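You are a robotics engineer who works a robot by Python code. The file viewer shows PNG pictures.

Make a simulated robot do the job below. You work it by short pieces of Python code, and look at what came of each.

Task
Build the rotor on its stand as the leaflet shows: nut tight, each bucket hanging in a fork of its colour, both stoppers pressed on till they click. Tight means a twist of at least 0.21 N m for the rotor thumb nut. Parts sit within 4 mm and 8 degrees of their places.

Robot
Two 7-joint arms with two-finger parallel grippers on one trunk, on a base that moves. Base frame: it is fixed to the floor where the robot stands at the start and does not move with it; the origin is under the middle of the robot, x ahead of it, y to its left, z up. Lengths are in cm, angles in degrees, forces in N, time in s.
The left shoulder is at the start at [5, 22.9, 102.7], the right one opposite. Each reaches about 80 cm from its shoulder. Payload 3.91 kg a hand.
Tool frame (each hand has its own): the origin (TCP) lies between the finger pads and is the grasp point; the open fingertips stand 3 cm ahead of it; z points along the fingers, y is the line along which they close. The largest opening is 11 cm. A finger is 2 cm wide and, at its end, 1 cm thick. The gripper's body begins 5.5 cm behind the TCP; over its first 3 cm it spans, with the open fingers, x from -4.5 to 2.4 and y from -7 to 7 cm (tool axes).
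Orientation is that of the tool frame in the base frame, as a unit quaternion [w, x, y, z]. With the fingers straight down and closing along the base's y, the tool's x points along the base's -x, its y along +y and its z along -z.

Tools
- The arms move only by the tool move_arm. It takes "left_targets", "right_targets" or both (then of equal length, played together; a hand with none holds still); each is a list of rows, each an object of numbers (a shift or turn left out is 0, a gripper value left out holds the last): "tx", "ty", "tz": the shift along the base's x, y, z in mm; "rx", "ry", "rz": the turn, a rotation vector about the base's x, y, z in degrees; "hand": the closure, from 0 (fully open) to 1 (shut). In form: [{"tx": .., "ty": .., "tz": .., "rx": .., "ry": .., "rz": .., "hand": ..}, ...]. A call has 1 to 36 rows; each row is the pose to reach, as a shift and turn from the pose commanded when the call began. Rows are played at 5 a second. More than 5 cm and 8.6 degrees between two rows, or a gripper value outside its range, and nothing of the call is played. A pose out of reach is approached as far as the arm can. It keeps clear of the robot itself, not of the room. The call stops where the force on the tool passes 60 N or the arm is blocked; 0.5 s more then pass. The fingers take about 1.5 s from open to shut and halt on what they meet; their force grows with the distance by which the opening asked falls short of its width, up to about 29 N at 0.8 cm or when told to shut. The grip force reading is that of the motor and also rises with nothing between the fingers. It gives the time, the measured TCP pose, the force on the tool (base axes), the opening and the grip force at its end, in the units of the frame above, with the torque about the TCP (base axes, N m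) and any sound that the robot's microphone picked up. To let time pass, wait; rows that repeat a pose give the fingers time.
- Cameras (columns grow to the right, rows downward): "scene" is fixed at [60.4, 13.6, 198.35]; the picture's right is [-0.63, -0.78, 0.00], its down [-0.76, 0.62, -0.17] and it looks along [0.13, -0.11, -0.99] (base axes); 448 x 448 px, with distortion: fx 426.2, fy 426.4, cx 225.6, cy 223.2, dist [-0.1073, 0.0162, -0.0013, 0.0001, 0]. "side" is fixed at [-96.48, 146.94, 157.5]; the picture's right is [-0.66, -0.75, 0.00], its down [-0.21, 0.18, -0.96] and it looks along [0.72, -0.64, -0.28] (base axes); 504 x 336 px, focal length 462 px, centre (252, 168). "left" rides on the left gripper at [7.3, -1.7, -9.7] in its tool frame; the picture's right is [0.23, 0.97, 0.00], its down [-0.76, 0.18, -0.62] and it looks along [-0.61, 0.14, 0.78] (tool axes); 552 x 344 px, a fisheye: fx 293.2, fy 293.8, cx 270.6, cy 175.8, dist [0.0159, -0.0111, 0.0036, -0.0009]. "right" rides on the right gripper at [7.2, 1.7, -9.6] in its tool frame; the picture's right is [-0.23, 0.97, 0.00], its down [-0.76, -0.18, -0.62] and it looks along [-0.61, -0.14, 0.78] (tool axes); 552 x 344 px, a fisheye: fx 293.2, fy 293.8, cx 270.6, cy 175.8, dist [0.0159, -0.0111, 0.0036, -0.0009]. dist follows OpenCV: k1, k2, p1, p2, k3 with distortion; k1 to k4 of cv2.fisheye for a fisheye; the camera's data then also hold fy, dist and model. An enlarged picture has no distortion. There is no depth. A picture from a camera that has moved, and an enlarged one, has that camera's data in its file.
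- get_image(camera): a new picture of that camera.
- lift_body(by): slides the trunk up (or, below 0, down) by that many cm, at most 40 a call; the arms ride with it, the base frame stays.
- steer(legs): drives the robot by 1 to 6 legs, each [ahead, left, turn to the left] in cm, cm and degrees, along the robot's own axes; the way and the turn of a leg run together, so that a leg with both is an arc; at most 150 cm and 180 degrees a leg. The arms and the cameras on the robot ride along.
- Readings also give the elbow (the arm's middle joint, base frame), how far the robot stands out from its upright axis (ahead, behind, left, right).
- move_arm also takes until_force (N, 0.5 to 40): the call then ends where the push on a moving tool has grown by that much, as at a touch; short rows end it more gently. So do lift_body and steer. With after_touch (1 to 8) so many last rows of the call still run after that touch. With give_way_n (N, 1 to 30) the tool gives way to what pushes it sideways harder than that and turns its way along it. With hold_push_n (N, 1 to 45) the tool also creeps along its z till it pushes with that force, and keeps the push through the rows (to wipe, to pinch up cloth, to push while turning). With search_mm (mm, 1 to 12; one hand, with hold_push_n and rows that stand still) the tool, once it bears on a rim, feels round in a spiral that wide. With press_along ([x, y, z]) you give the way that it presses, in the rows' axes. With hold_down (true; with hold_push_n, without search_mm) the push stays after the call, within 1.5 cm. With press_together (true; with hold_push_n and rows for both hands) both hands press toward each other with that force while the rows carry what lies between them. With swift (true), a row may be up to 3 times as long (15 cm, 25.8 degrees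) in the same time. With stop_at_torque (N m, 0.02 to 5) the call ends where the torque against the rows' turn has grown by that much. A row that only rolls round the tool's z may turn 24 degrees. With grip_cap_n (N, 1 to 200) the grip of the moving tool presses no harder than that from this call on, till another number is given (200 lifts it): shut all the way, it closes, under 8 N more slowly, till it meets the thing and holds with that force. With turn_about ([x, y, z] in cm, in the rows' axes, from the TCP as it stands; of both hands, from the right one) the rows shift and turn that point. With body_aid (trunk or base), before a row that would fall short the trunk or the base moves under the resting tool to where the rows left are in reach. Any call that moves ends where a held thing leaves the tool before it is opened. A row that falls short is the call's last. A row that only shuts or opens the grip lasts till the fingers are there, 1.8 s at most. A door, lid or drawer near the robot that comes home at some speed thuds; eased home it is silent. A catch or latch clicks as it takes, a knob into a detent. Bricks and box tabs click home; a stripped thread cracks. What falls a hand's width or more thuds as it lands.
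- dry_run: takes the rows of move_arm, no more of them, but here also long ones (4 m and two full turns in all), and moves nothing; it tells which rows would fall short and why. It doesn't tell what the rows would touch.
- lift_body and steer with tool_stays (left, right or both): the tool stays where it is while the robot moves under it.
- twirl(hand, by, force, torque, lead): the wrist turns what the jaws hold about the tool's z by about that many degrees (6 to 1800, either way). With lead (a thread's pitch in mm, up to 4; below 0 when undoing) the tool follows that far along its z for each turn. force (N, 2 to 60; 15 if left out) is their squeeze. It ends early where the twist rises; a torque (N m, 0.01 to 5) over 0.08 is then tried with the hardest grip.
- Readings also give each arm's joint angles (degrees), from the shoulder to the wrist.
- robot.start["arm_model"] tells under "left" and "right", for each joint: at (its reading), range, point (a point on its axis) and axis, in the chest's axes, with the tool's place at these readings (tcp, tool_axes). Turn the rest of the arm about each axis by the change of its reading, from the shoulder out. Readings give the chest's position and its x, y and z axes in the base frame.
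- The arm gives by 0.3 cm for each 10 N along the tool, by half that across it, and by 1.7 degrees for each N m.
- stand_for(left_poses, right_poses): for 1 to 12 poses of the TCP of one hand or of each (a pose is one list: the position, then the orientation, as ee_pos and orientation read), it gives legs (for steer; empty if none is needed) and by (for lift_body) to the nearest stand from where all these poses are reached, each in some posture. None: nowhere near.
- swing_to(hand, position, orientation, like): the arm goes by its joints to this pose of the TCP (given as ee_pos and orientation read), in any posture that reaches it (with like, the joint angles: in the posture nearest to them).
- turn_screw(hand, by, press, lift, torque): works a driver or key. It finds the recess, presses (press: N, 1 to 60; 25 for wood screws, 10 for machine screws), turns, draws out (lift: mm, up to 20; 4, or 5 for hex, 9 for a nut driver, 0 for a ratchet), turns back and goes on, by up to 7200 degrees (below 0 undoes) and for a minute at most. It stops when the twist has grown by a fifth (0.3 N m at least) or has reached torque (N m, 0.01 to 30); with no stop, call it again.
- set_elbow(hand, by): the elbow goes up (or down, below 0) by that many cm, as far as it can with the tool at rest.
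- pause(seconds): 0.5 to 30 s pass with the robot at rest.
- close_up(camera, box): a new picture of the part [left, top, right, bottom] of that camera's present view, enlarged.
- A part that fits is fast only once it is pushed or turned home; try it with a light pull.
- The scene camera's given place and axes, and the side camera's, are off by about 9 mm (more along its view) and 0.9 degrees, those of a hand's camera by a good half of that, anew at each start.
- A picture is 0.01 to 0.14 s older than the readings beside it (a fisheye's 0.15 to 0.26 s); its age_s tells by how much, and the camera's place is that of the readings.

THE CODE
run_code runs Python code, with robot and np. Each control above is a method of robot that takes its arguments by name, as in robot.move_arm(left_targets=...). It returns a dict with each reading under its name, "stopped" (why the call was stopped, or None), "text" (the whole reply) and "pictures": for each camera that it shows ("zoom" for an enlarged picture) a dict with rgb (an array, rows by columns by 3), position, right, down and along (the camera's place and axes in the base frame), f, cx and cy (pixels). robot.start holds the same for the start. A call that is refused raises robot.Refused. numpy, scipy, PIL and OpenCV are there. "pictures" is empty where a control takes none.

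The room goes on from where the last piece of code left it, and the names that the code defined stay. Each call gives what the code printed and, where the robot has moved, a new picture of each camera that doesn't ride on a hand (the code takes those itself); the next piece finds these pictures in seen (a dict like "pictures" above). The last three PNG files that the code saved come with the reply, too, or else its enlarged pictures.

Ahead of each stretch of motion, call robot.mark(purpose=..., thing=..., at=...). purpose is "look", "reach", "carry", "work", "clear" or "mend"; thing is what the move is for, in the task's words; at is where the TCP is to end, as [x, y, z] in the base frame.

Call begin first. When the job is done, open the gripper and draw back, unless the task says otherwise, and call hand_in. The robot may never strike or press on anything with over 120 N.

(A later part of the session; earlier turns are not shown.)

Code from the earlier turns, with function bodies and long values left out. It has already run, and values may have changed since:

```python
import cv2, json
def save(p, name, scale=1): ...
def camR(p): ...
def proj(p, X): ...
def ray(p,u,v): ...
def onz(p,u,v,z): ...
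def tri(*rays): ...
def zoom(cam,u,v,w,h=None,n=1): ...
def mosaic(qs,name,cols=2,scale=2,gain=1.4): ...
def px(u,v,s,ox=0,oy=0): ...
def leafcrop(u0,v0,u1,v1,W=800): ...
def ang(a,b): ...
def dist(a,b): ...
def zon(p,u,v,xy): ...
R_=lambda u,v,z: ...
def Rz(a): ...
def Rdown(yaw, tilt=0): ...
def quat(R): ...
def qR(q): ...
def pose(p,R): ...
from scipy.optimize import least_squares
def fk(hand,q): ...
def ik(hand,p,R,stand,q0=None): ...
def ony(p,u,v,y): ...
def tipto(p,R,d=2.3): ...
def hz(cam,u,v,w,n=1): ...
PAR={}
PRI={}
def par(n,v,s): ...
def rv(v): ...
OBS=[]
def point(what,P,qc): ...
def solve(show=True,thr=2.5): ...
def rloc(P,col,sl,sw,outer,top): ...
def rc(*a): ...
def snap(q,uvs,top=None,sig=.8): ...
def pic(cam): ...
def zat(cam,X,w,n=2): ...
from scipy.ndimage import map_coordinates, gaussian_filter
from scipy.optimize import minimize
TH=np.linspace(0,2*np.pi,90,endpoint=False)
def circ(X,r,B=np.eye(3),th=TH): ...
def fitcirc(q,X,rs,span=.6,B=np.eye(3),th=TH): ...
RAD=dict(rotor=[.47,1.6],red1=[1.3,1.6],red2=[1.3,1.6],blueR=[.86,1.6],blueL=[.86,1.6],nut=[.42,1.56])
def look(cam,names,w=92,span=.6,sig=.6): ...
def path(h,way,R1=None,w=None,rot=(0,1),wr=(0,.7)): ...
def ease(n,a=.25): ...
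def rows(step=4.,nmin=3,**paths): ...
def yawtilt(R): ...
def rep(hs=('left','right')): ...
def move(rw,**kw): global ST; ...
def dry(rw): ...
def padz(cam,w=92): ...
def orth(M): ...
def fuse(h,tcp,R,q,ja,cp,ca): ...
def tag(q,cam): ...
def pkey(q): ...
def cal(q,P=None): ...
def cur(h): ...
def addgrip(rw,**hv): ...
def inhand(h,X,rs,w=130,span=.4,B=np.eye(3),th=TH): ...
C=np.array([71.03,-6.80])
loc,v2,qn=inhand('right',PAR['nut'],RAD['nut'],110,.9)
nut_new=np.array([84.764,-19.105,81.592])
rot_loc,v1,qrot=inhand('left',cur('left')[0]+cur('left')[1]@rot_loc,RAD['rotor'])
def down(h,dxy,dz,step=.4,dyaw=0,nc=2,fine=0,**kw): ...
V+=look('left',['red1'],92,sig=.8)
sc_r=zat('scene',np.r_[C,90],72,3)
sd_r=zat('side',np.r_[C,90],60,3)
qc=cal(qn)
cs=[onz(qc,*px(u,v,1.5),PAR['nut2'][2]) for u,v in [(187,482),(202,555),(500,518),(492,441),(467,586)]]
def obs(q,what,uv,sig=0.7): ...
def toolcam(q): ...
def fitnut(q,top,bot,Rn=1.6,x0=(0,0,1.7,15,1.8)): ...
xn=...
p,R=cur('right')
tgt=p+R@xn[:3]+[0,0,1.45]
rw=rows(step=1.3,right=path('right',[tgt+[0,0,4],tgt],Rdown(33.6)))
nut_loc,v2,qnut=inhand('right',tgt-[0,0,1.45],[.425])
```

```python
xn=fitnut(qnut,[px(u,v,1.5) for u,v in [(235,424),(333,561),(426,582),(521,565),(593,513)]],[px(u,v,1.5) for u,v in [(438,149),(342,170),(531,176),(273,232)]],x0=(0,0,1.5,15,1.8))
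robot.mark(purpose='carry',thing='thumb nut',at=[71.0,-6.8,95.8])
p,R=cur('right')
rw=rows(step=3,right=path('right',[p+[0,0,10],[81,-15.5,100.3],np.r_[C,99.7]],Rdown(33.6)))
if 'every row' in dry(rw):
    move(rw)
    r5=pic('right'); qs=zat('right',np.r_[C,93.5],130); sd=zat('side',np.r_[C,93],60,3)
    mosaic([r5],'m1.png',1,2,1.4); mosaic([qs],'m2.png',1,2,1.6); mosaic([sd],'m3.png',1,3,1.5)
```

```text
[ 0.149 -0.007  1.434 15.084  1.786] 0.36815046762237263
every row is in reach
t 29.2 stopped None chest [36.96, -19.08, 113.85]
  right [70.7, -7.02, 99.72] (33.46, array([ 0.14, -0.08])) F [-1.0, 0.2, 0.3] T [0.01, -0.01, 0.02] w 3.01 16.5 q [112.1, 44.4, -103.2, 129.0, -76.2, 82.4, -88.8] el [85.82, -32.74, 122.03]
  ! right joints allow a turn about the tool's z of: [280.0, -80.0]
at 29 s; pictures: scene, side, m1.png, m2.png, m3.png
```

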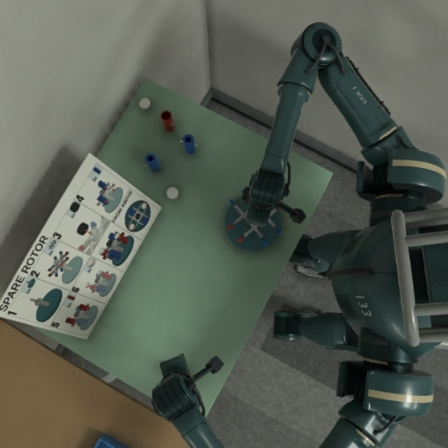

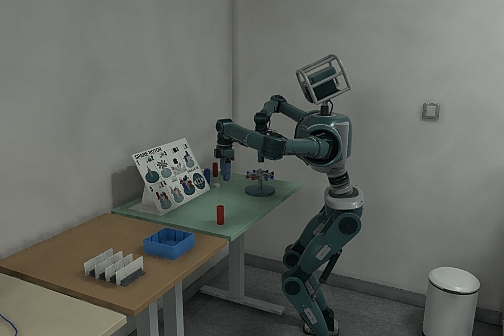

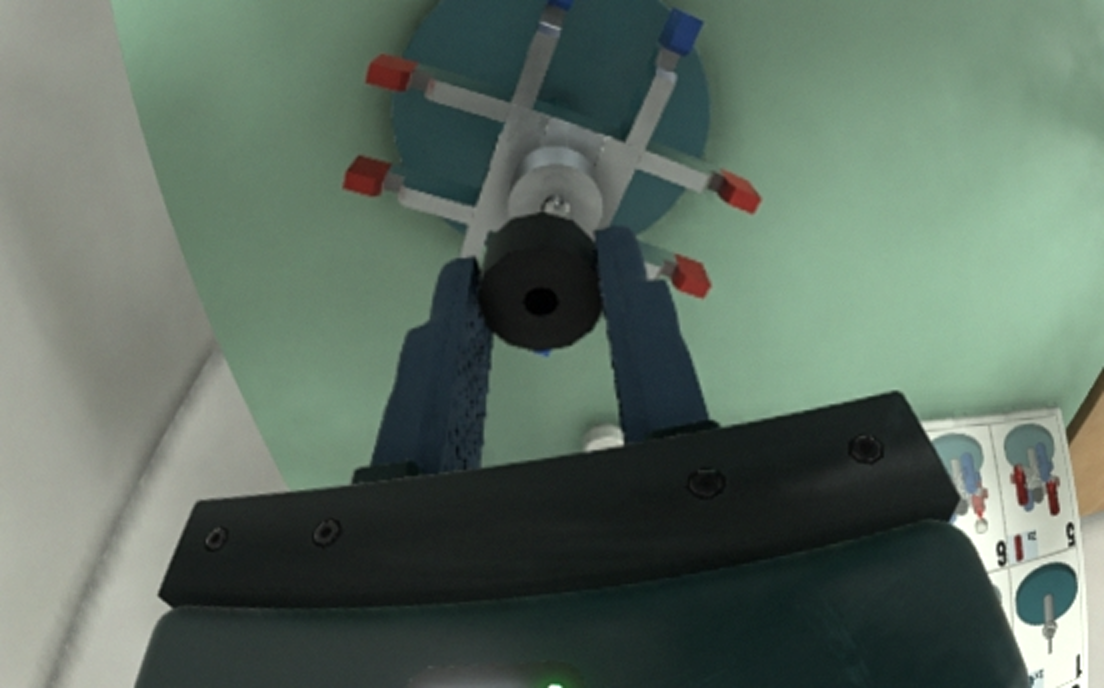

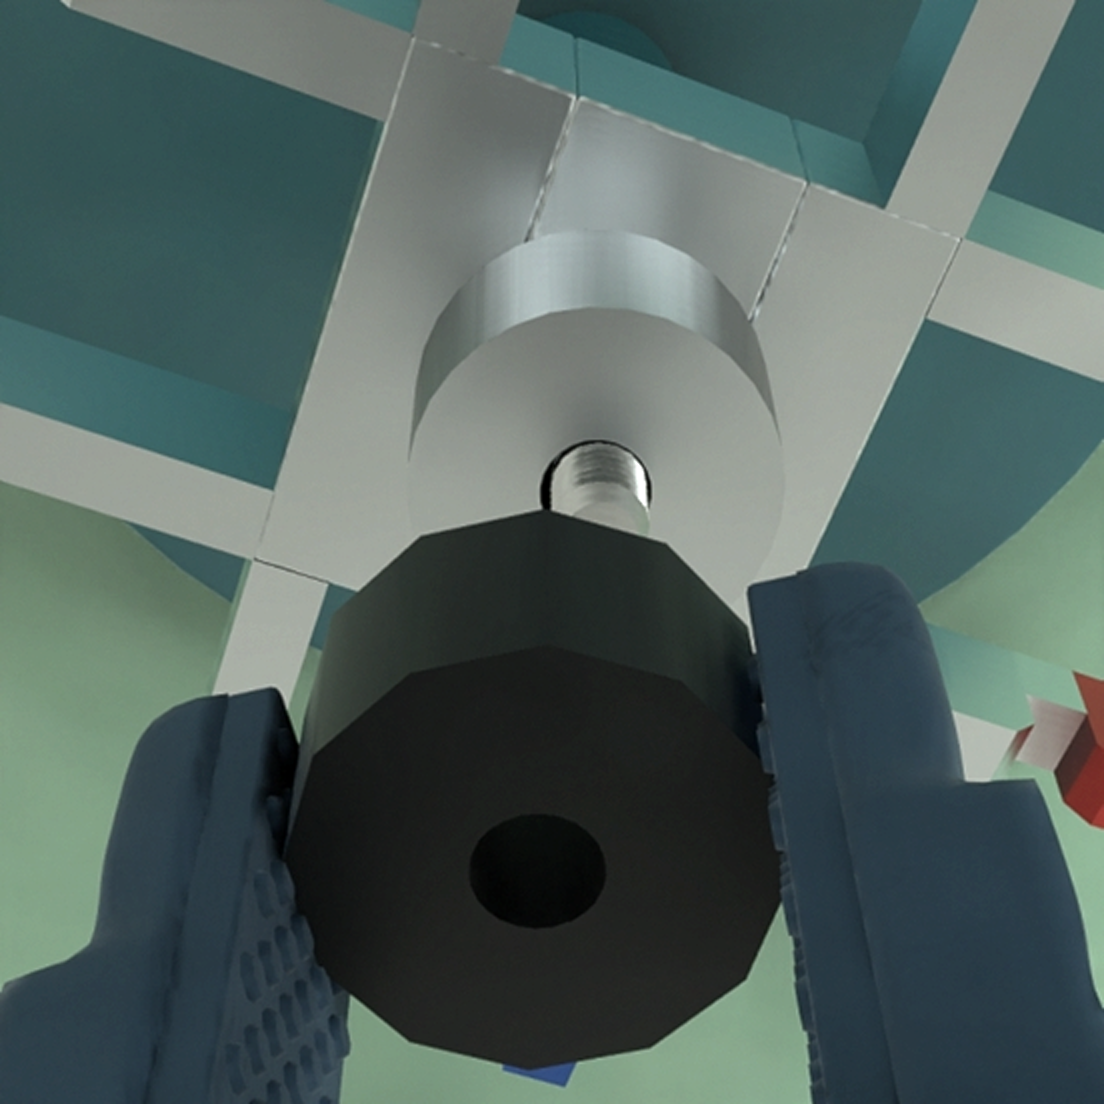

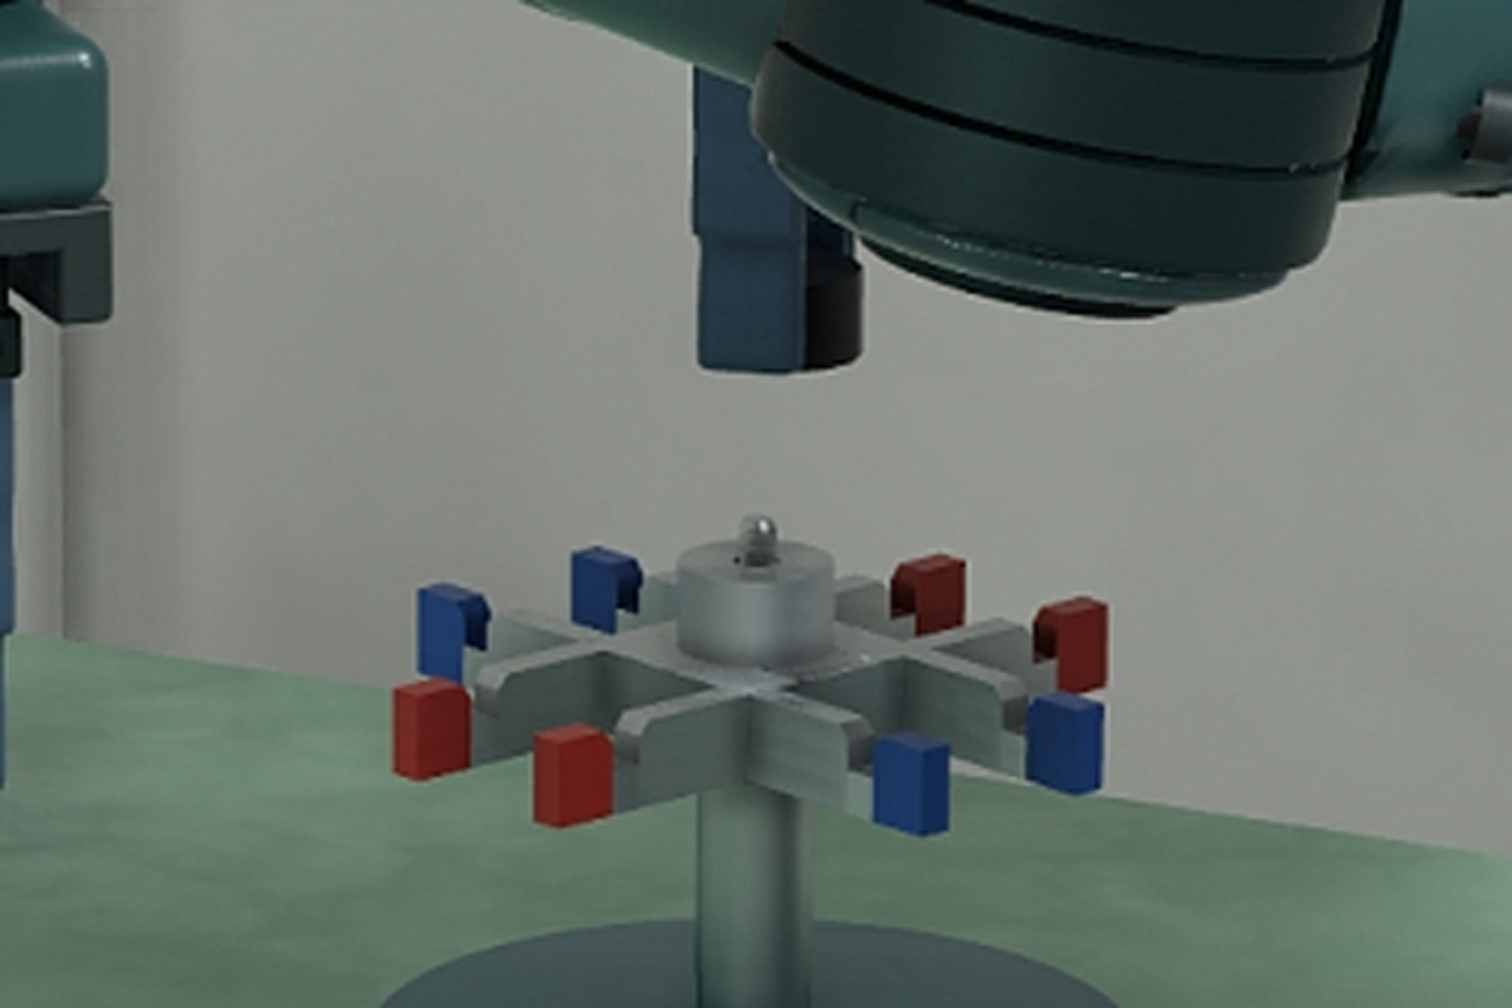

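```python
def rotor_edges():
    L,wo,wi,zt_=7.61,2.5,1.77,-1.86; S=[]
    for k_ in range(4):
        M=Rz(90*k_); seg=[]
        for s_ in (1,-1):
            for w in (wo,wi): seg+=[((2.6,s_*w),(5.1,s_*w)),((6.6,s_*w),(L,s_*w))]
            seg+=[((L,s_*wi),(L,s_*wo))]*2
        seg+=[((wo,-1.6),(wo,1.6))]
        for a,b in seg:
            a=np.r_[a,zt_]; b=np.r_[b,zt_]; n=int(dist(a,b)/.12)
            for t in (np.arange(n)+.5)/n: S.append([M@(a+t*(b-a)),M@(b-a)/dist(a,b)])
    for t in TH: S.append([[1.61*np.cos(t),1.61*np.sin(t),0],[-np.sin(t),np.cos(t),0]])
    return np.array(S)
RE=rotor_edges()
def fitmodel(qs_,E,x0,free=(0,1,2,3),span=.4,sig=(4,2,1),name=None):
    # x = x,y,z,yaw,(lean x, lean y)
    qc=[cal(q) for q in qs_]; x0=np.r_[x0,np.zeros(6-len(x0))]; free=list(free)
    def pts_(x):
        M=rv([x[4],x[5],0])@Rz(x[3]); return E[:,0]@M.T+x[:3],E[:,1]@M.T
    P0,_=pts_(x0); ins=[]
    for q in qc:
        p=proj(q,P0); H,W=q['rgb'].shape[:2]; ins.append((p[:,0]>8)&(p[:,0]<W-8)&(p[:,1]>8)&(p[:,1]<H-8))
    def score(v,Gs):
        x=x0.copy(); x[free]+=v; P,T=pts_(x); tot=0
        for q,G,m in zip(qc,Gs,ins):
            if not m.any(): continue
            p=proj(q,P[m]); t=proj(q,P[m]+.01*T[m])-p; n=np.c_[t[:,1],-t[:,0]]; n/=np.linalg.norm(n,axis=1)[:,None]
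            d=np.stack([map_coordinates(g,(p+n).T[::-1],order=1,mode='nearest')-map_coordinates(g,(p-n).T[::-1],order=1,mode='nearest') for g in G])
            tot+=np.sqrt(np.linalg.norm(d,axis=0)).sum()
        return -tot
    v=np.zeros(len(free)); stp=np.array([.05,.05,.08,.7,.7,.7])[free]
    for j,s in enumerate(sig):
        Gs=[[gaussian_filter(np.sqrt(q['rgb'][...,i].astype(float)),s) for i in range(3)] for q in qc]
        if j==0 and span:
            g=np.linspace(-span,span,13); v=min((np.r_[a,b,v[2:]] for a in g for b in g),key=lambda v:score(v,Gs))
        v=minimize(score,v,args=(Gs,),method='Nelder-Mead',options=dict(initial_simplex=v+np.r_[np.zeros((1,len(v))),np.diag(stp)*s/sig[0]],xatol=2e-3,fatol=1e-2,maxfev=500)).x
    x=x0.copy(); x[free]+=v
    if name:
        V=[]
        for q in qc:
            vis=np.clip(q['rgb']*1.6,0,255).astype(np.uint8).copy()
            for p in proj(q,pts_(x)[0]):
                if np.abs(p).max()<3000: cv2.circle(vis,(int(round(p[0])),int(round(p[1]))),1,(255,255,0),-1)
            V.append(vis)
        mosaic(V,name,min(3,len(V)),1,1)
    return x
HUB=np.array([71.05,-6.7,91.8,0.4])
def rotorpics(h,w=130):
    p,R=cur(h); c=HUB[:3]-[0,0,1.8]
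    return [zat(h,c+R[:,1]*d,w,1) for d in (-5.5,0,5.5)]
xs=fitmodel([sc_r,sd_r],RE,HUB,free=(0,1,3),sig=(2,1)); print('fixed cams',xs)
rp=rotorpics('right'); x=fitmodel(rp,RE,HUB,name='m1.png'); print('right cam',x)
p,R=cur('right'); print('tcp',p,yawtilt(R))
xn=fitnut(qs,[px(u,v,2) for u,v in [(412,1041),(531,1068),(652,1048),(746,979)]],[px(u,v,2) for u,v in [(546,509),(421,536),(666,543),(333,616)]],x0=xn)
print('nut bottom',p+R@(xn[:3]+[0,0,1.8]))
print('stud tip (scene)',onz(cal(sc_r),*px(456,423,2),92.7),'hole (scene)',onz(cal(sc_r),*px(452,428,2),91.8))
print('stud (hand)',onz(cal(qs),*px(601,486,2),x[2]),'hole',onz(cal(qs),*px(597,491,2),x[2]))
```

```text
fixed cams [71.045 -6.781 91.8    0.543  0.     0.   ]
right cam [70.803 -6.47  92.044  0.626  0.     0.   ]
tcp [70.773 -6.964 99.645] (33.42, array([ 0.17, -0.02]))
[ 0.13  -0.007  1.461 15.023  1.799] 0.32238629821814563
nut bottom [70.677 -7.042 96.384]
stud tip (scene) [70.958 -6.722 92.7  ] hole (scene) [71.026 -6.76  91.8  ]
stud (hand) [70.712 -6.453 92.044] hole [70.766 -6.469 92.044]
at 29 s; pictures: m1.png
```

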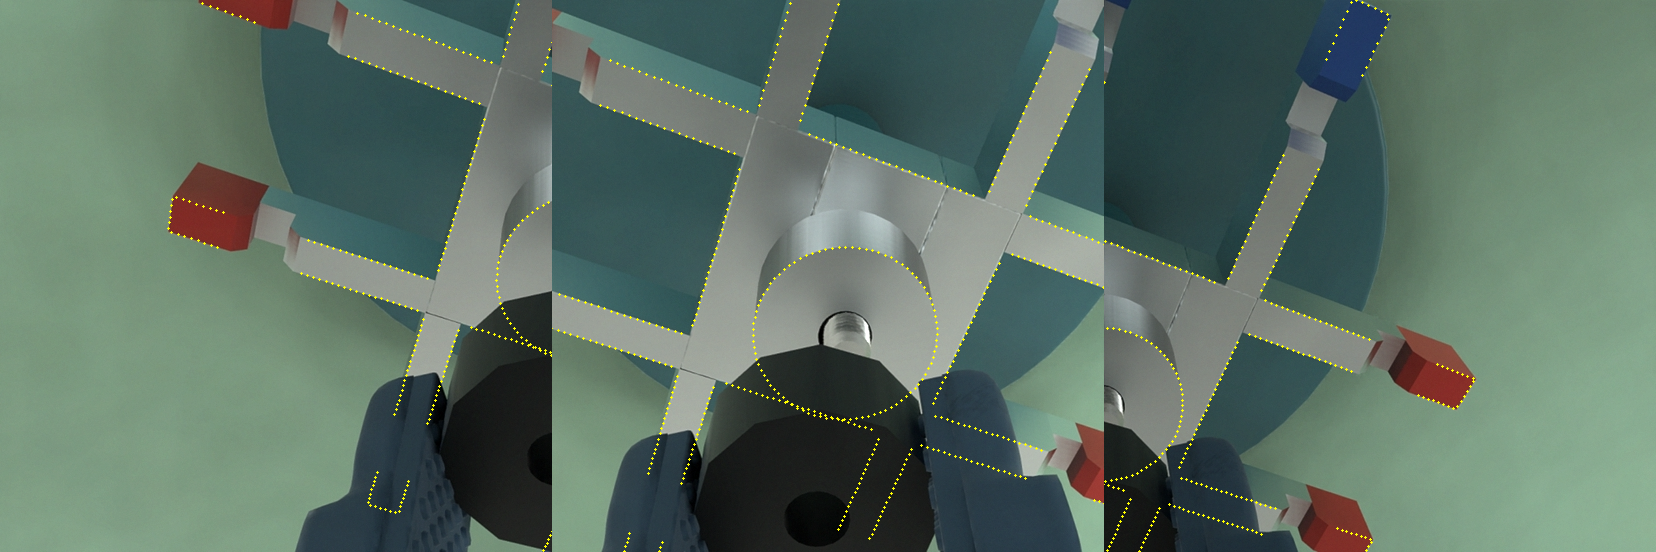

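```python
def rel(h,d,dyaw=0,step=1.2,level=True,**kw):
    p,R=cur(h); d=np.array(d,float)
    R1=Rdown(yawtilt(R)[0]+dyaw) if level else Rz(dyaw)@R
    return move(rows(step=step,**{h:path(h,[p+d*[1,1,.35],p+d],R1,rot=(0,.7))}),**kw)
rel('right',[.06,.59,-3.05])
def nutoff():
    global x
    x=fitmodel(rotorpics('right'),RE,x[:4],name='m1.png'); p,R=cur('right'); nb=p+R@(xn[:3]+[0,0,1.8])
    print('hub',x,'tcp',p,yawtilt(R),'stud - nut',x[:3]+[-.07,.025,.88]-nb,'stud - tcp',x[:3]+[-.07,.025,.88]-p)
nutoff()
sd=zat('side',np.r_[C,93],60,3); mosaic([sd],'m3.png',1,3,1.5)
```

```text
t 30.3 stopped None chest [36.97, -19.09, 113.85]
  right [70.95, -6.52, 96.48] (33.35, array([ 0.25, -0.04])) F [-0.3, -0.4, -0.2] T [0.03, 0.01, -0.01] w 3.01 16.8 q [108.2, 43.3, -105.6, 128.8, -81.6, 79.7, -87.7] el [86.46, -31.68, 120.78]
  ! right joints allow a turn about the tool's z of: [270.0, -80.0]
hub [71.091 -6.695 91.61   0.538  0.     0.   ] tcp [70.921 -6.491 96.505] (33.34, array([ 0.19, -0.04])) stud - nut [ 0.194 -0.099 -0.754] stud - tcp [ 0.1   -0.179 -4.015]
at 30 s; pictures: scene, side, m1.png, m3.png
```

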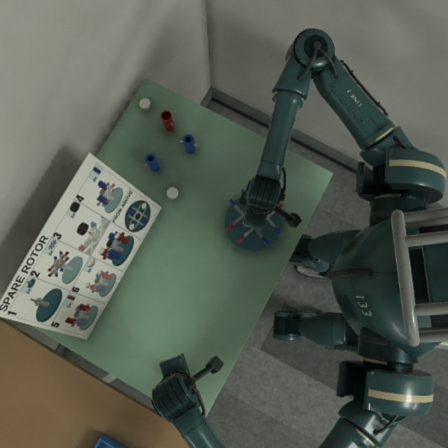

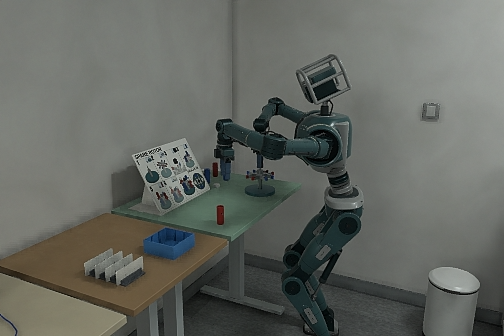

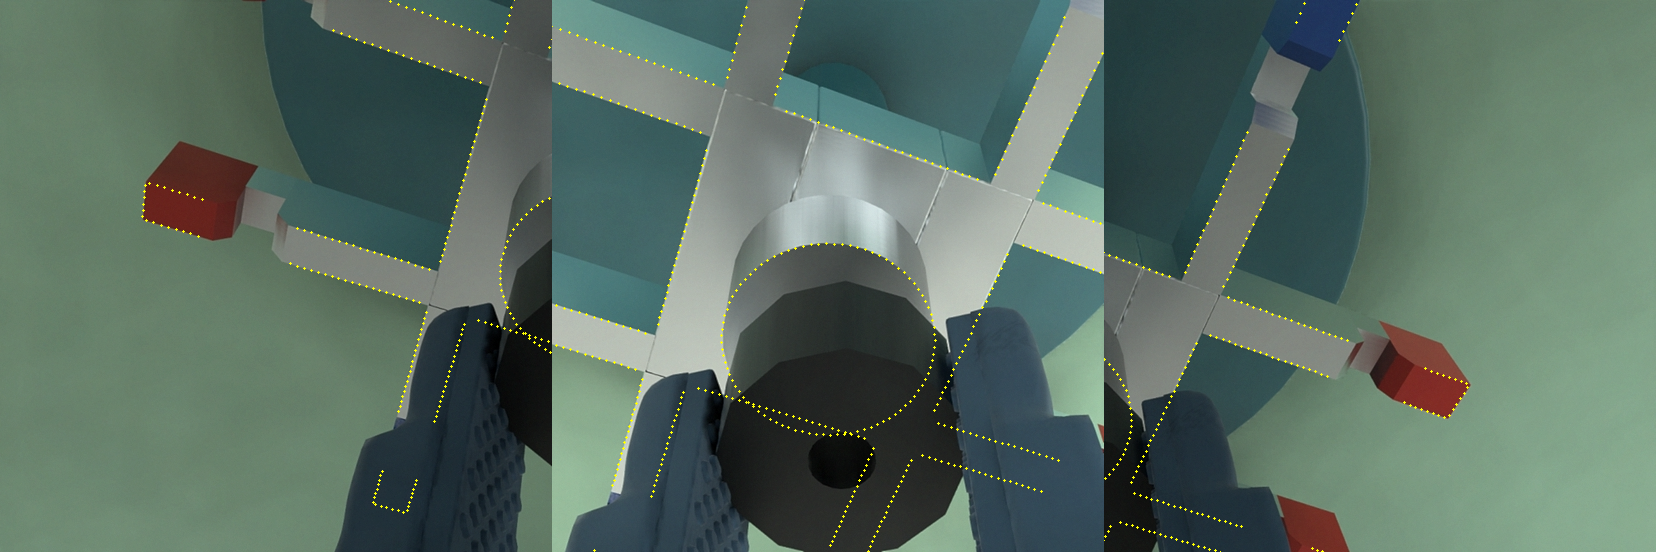

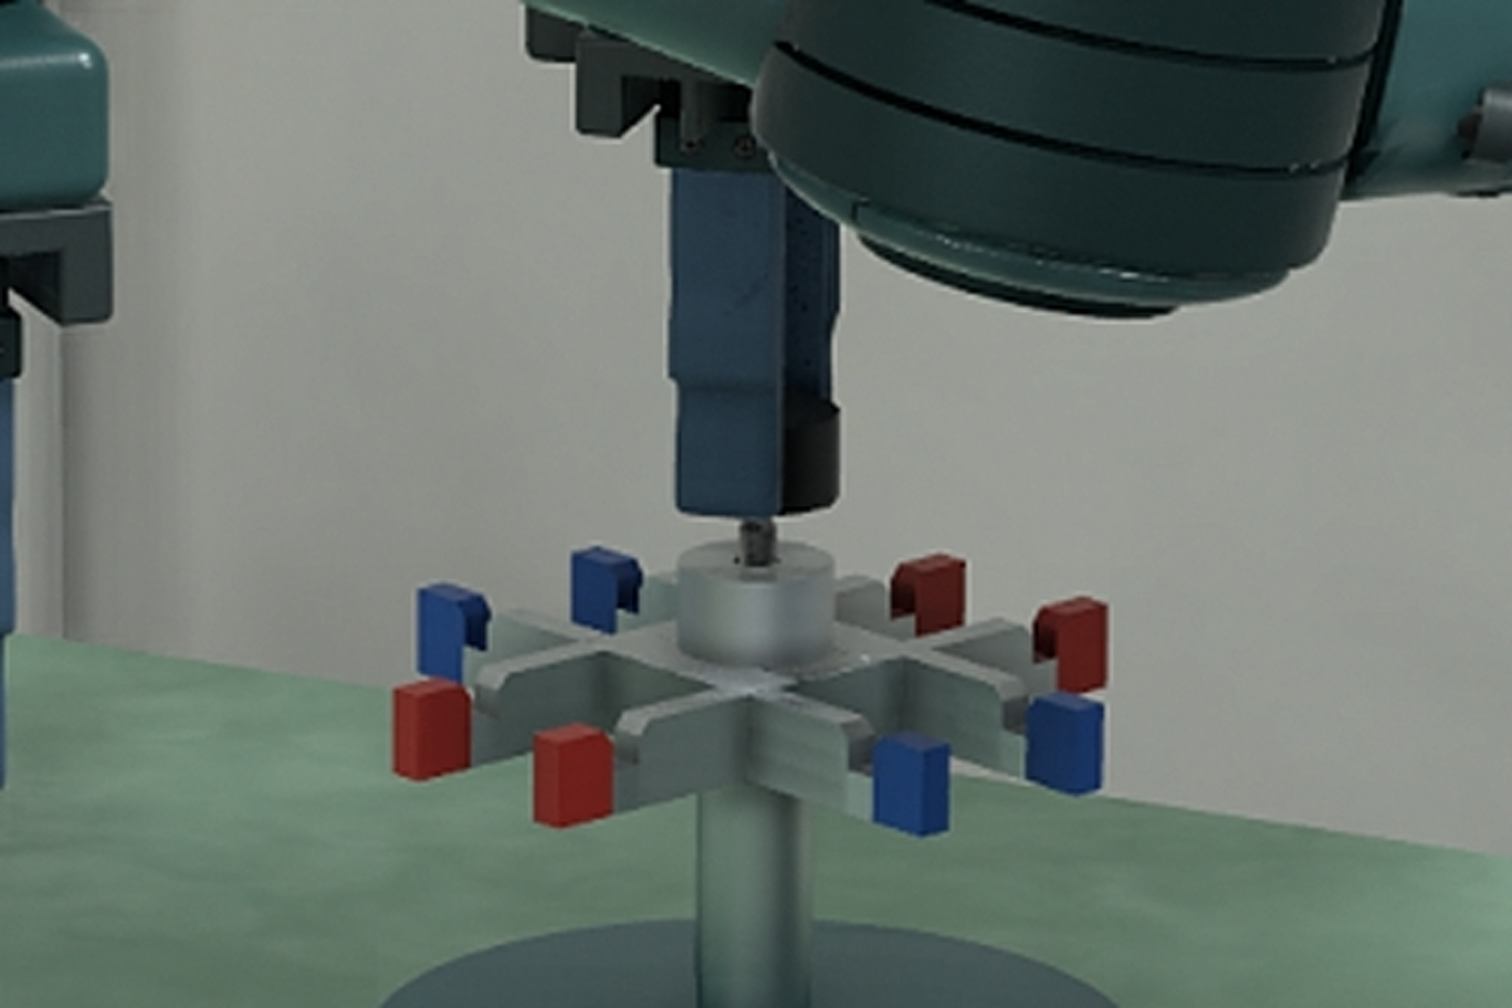

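```python
down('right',[.17,-.08],1.4,step=.15,until_force=4)
nutoff()
sd=zat('side',np.r_[C,93],60,3); mosaic([sd],'m3.png',1,3,1.5)
```

```text
t 31.9 stopped stopped in row 6 (right hand): the force on the tool changed by as much as was asked; the commanded pose now lies on the row's line, as far along as the tool got chest [36.96, -19.09, 113.85]
  right [71.02, -6.6, 96.04] (33.35, array([ 0.25, -0.04])) F [0.2, -0.2, -0.6] T [0.0, -0.02, -0.01] w 3.01 16.9 q [107.6, 43.6, -106.0, 128.6, -82.4, 79.4, -88.1] el [86.5, -31.63, 120.5]
  ! right joints allow a turn about the tool's z of: [260.0, -80.0]
  ! stopped in row 6 (right hand): the force on the tool changed by as much as was asked; the commanded pose now lies on the row's line, as far along as the tool got
hub [71.009 -6.699 92.028  0.583  0.     0.   ] tcp [71.085 -6.521 96.065] (33.4, array([ 0.21, -0.05])) stud - nut [-0.053 -0.073  0.104] stud - tcp [-0.146 -0.153 -3.157]
at 32 s; pictures: scene, side, m1.png, m3.png
```

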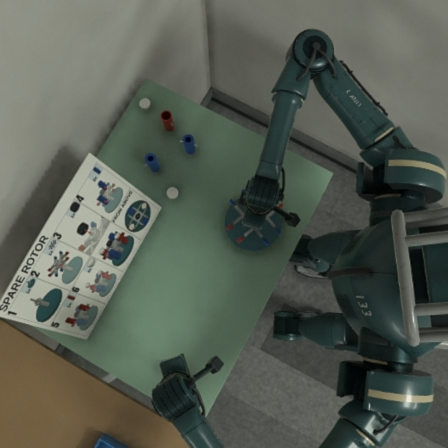

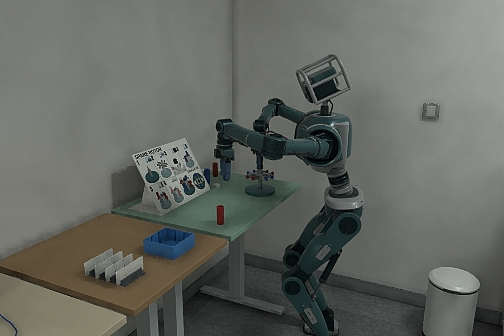

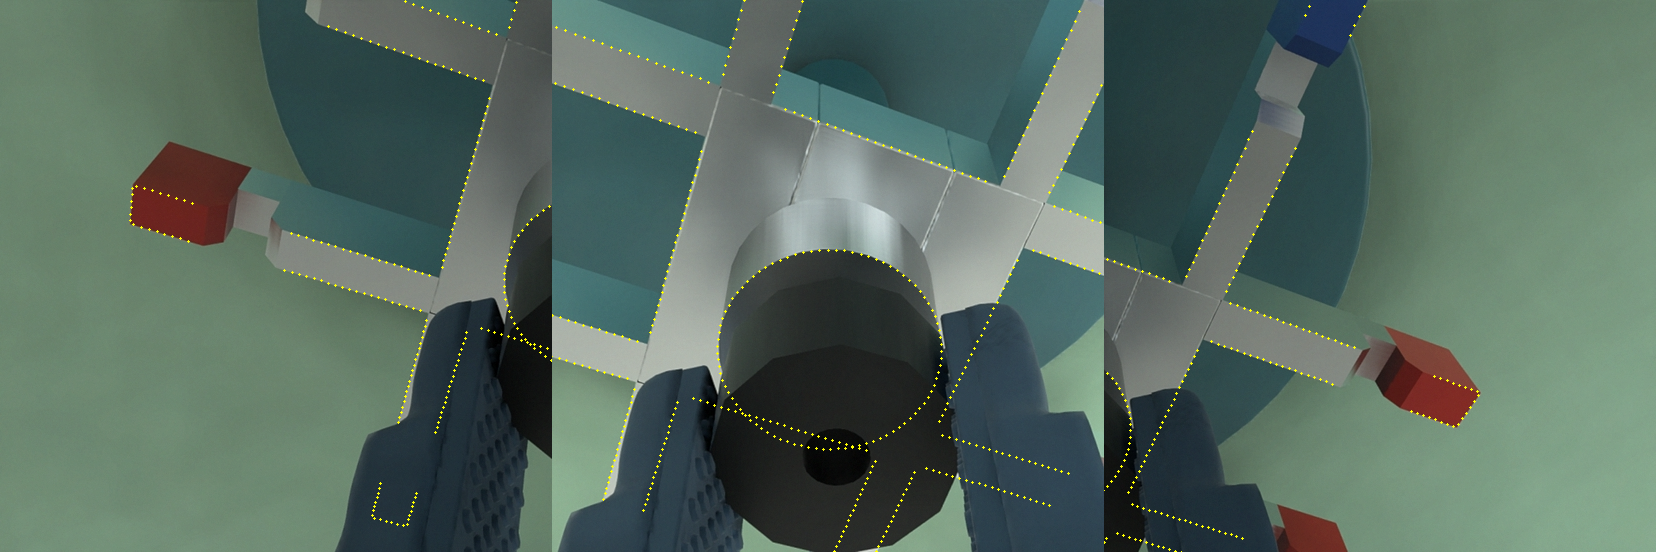

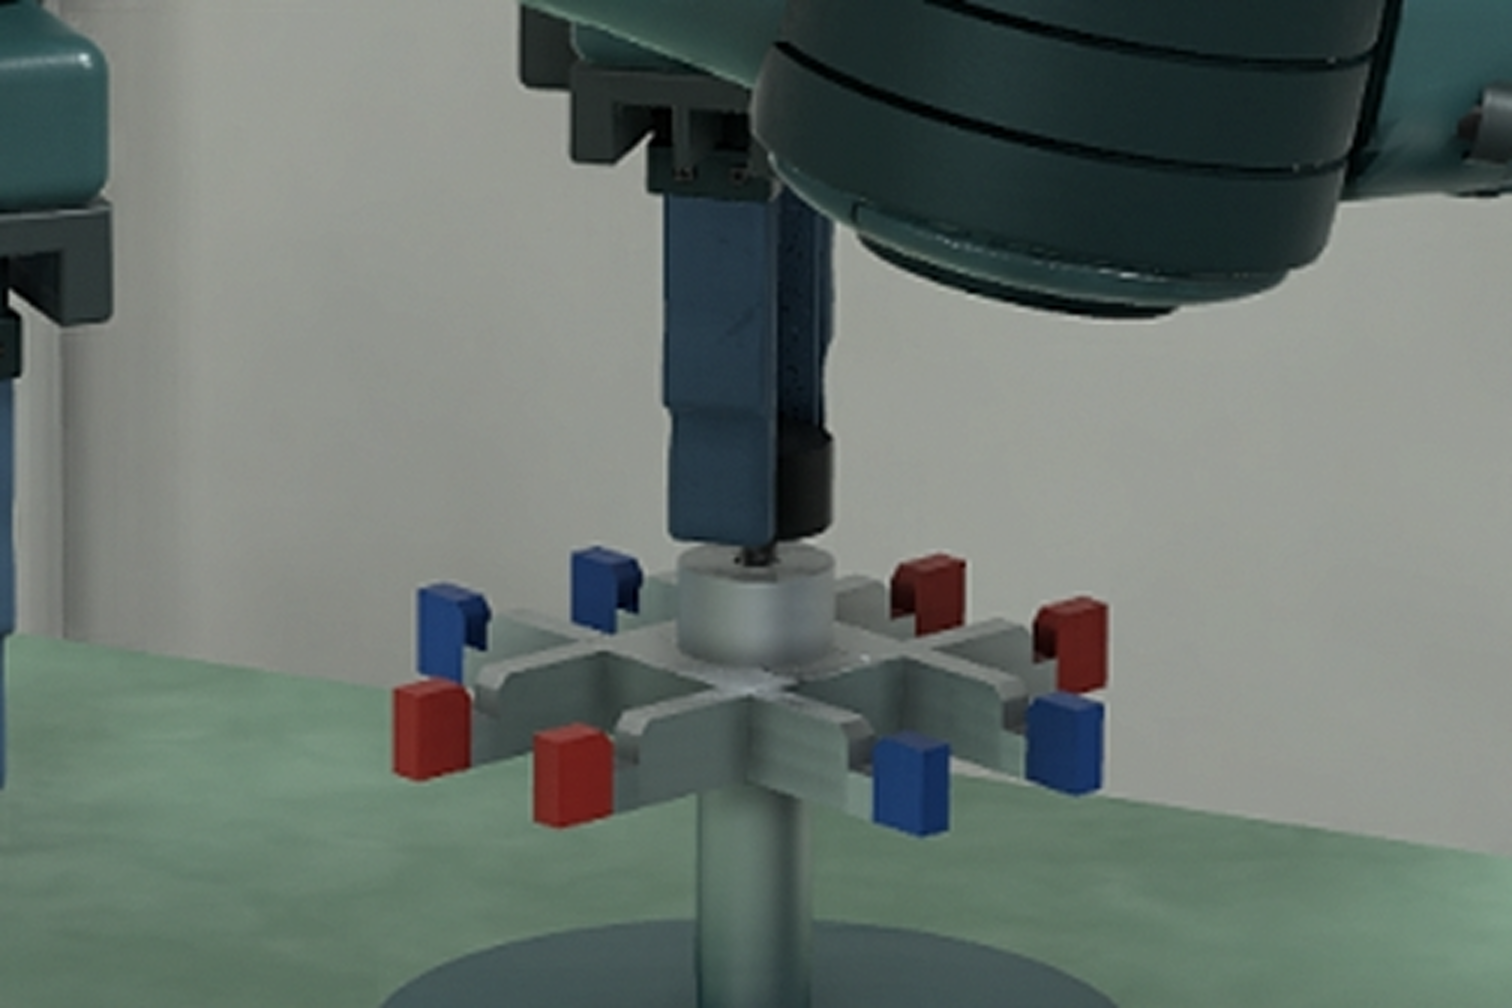

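```python
robot.mark(purpose='work',thing='thumb nut',at=[71.0,-6.7,95.3])
move({'right_targets':[dict(tx=-.5,ty=-.7)]*4},hold_push_n=5)
nutoff()
sd=zat('side',np.r_[C,93],60,3); mosaic([sd],'m3.png',1,3,1.5)
```

```text
t 33.1 stopped None chest [36.94, -19.12, 113.86]
  right [71.09, -6.66, 95.72] (33.46, array([-0.08, -0.14])) F [-1.7, -3.7, 0.3] T [0.07, -0.02, -0.03] w 3.02 17.2 q [107.1, 43.6, -106.2, 128.6, -82.8, 79.2, -88.1] el [86.59, -31.67, 120.18]
  ! left_mean force: [0.06, 0.12, -0.26]
  ! right_mean force: [-1.21, -2.49, 0.46]
  ! right joints allow a turn about the tool's z of: [260.0, -80.0]
hub [71.045 -6.688 92.03   0.589  0.     0.   ] tcp [71.113 -6.581 95.743] (33.41, array([-0.04, -0.16])) stud - nut [-0.031  0.005  0.427] stud - tcp [-0.138 -0.082 -2.833]
at 33 s; pictures: scene, side, m1.png, m3.png
```

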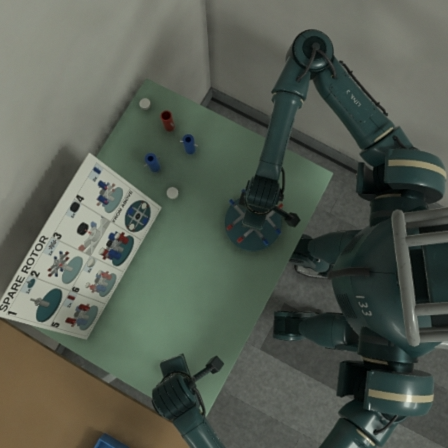

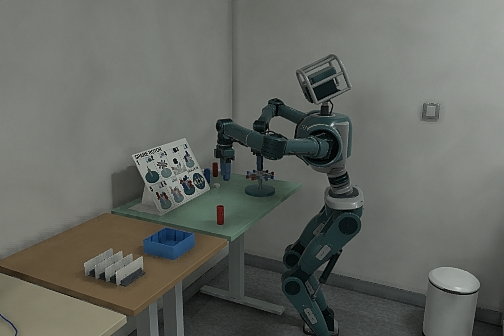

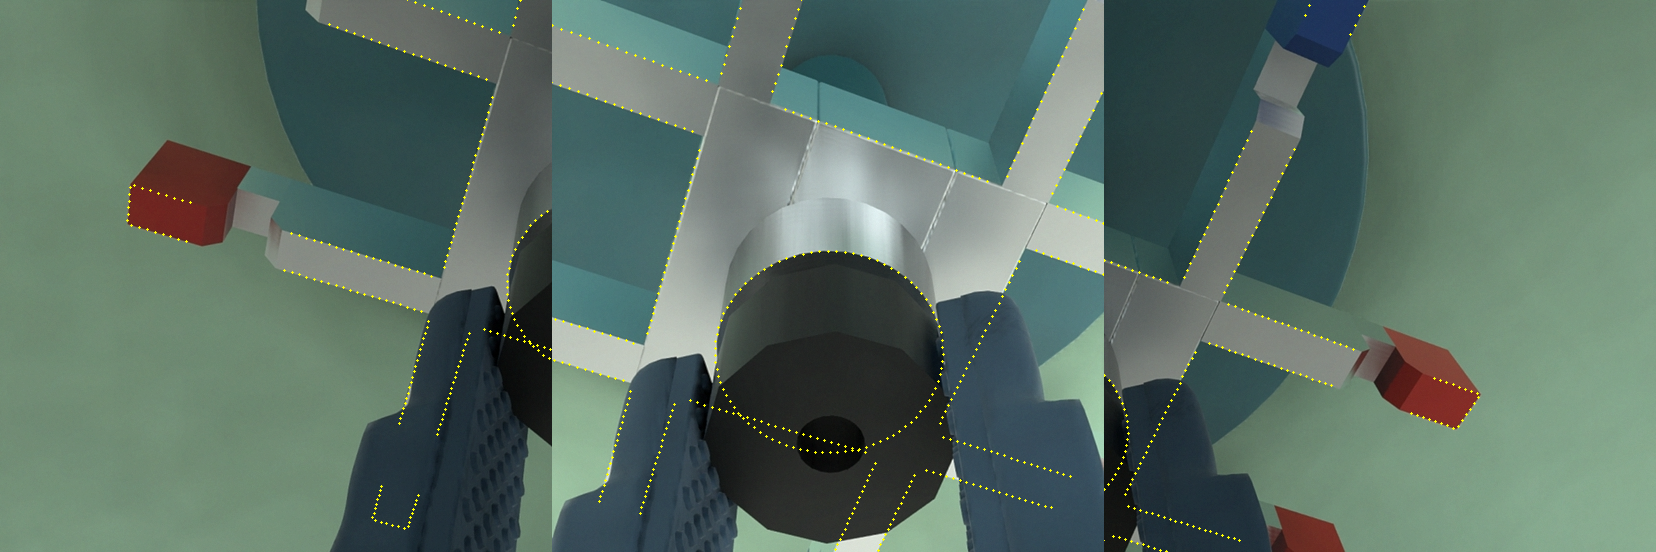

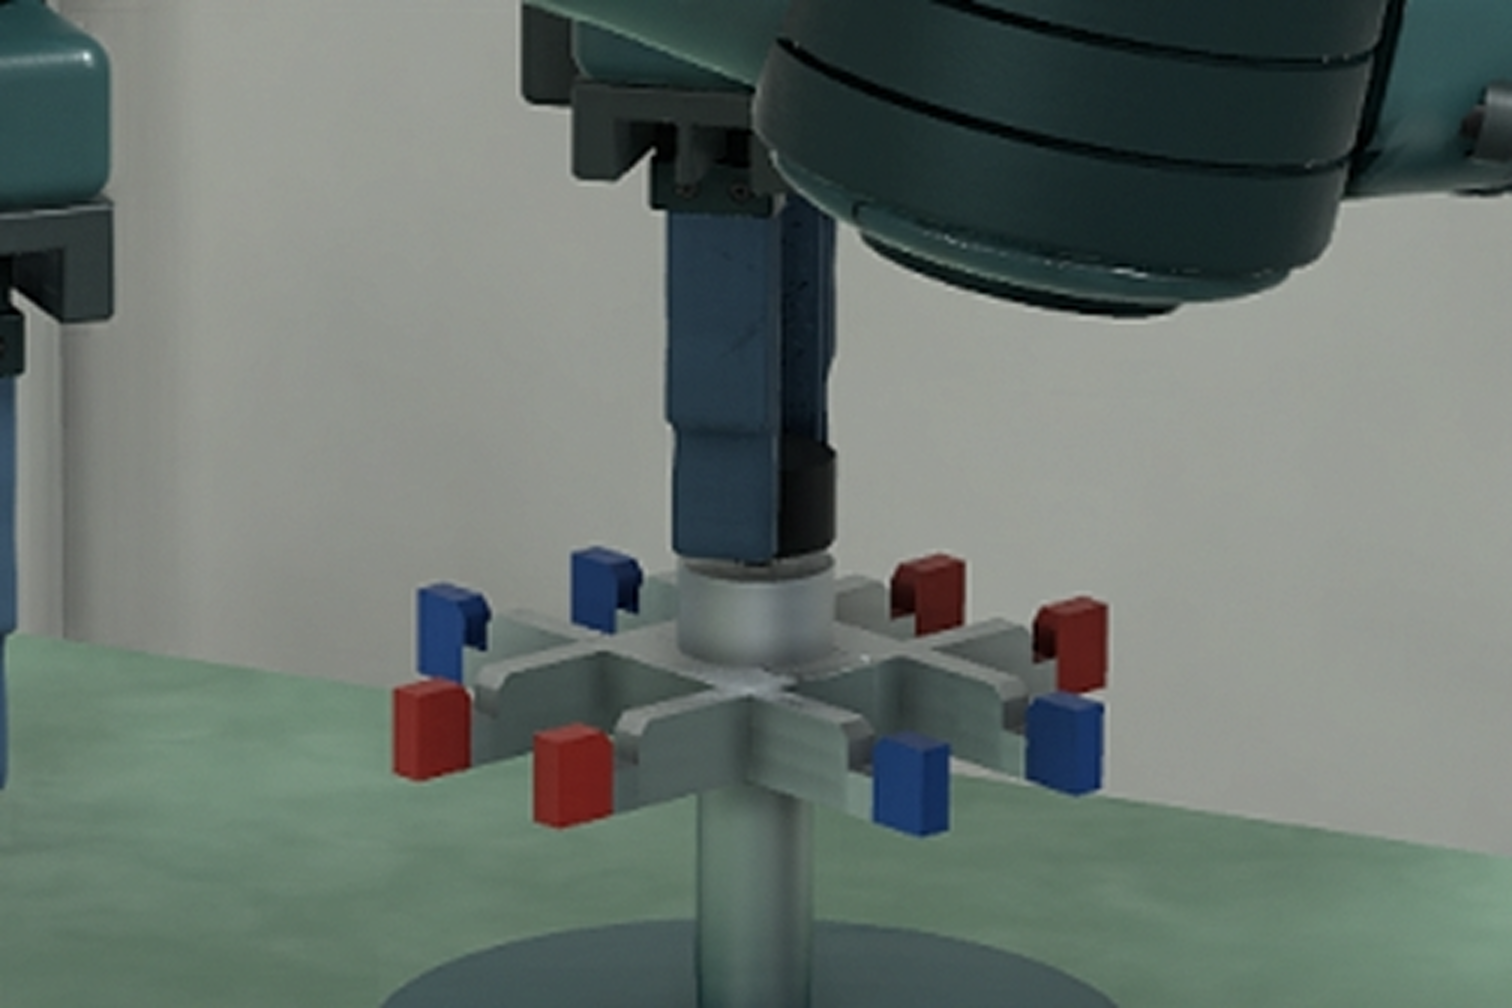

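```python
p,R=cur('right'); ax=R@(xn[:3]+[0,0,.9]); print(ax)
def turnrows(a,st): 
    n=int(np.ceil(a/st)); return [dict(tx=-.2,ty=-.4,rz=float(-a*(i+1)/n)) for i in range(n)]
try: move({'right_targets':turnrows(180,20)},hold_push_n=5,turn_about=[float(a) for a in ax],stop_at_torque=0.2)
except robot.Refused as e:
    print('refused',e); move({'right_targets':turnrows(180,8.5)},hold_push_n=5,turn_about=[float(a) for a in ax],stop_at_torque=0.2)
nutoff()
sd=zat('side',np.r_[C,93],60,3); mosaic([sd],'m3.png',1,3,1.5)
```

```text
[-0.106 -0.084 -2.36 ]
t 35.4 stopped None chest [36.93, -19.12, 113.86]
  right [70.87, -6.79, 95.7] (-146.17, array([0.08, 0.14])) F [-1.9, -3.7, 4.7] T [-0.09, 0.0, 0.04] w 3.01 17.1 q [107.3, 43.8, -106.5, 129.5, -83.1, 78.7, 92.1] el [86.83, -31.77, 120.14]
  ! right joints allow a turn about the tool's z of: [80.0, -260.0]
hub [71.024 -6.736 92.054 -4.738  0.     0.   ] tcp [70.865 -6.822 95.698] (-146.21, array([-0.01,  0.13])) stud - nut [-0.014  0.026  0.496] stud - tcp [ 0.089  0.111 -2.764]
at 35 s; pictures: scene, side, m1.png, m3.png
```

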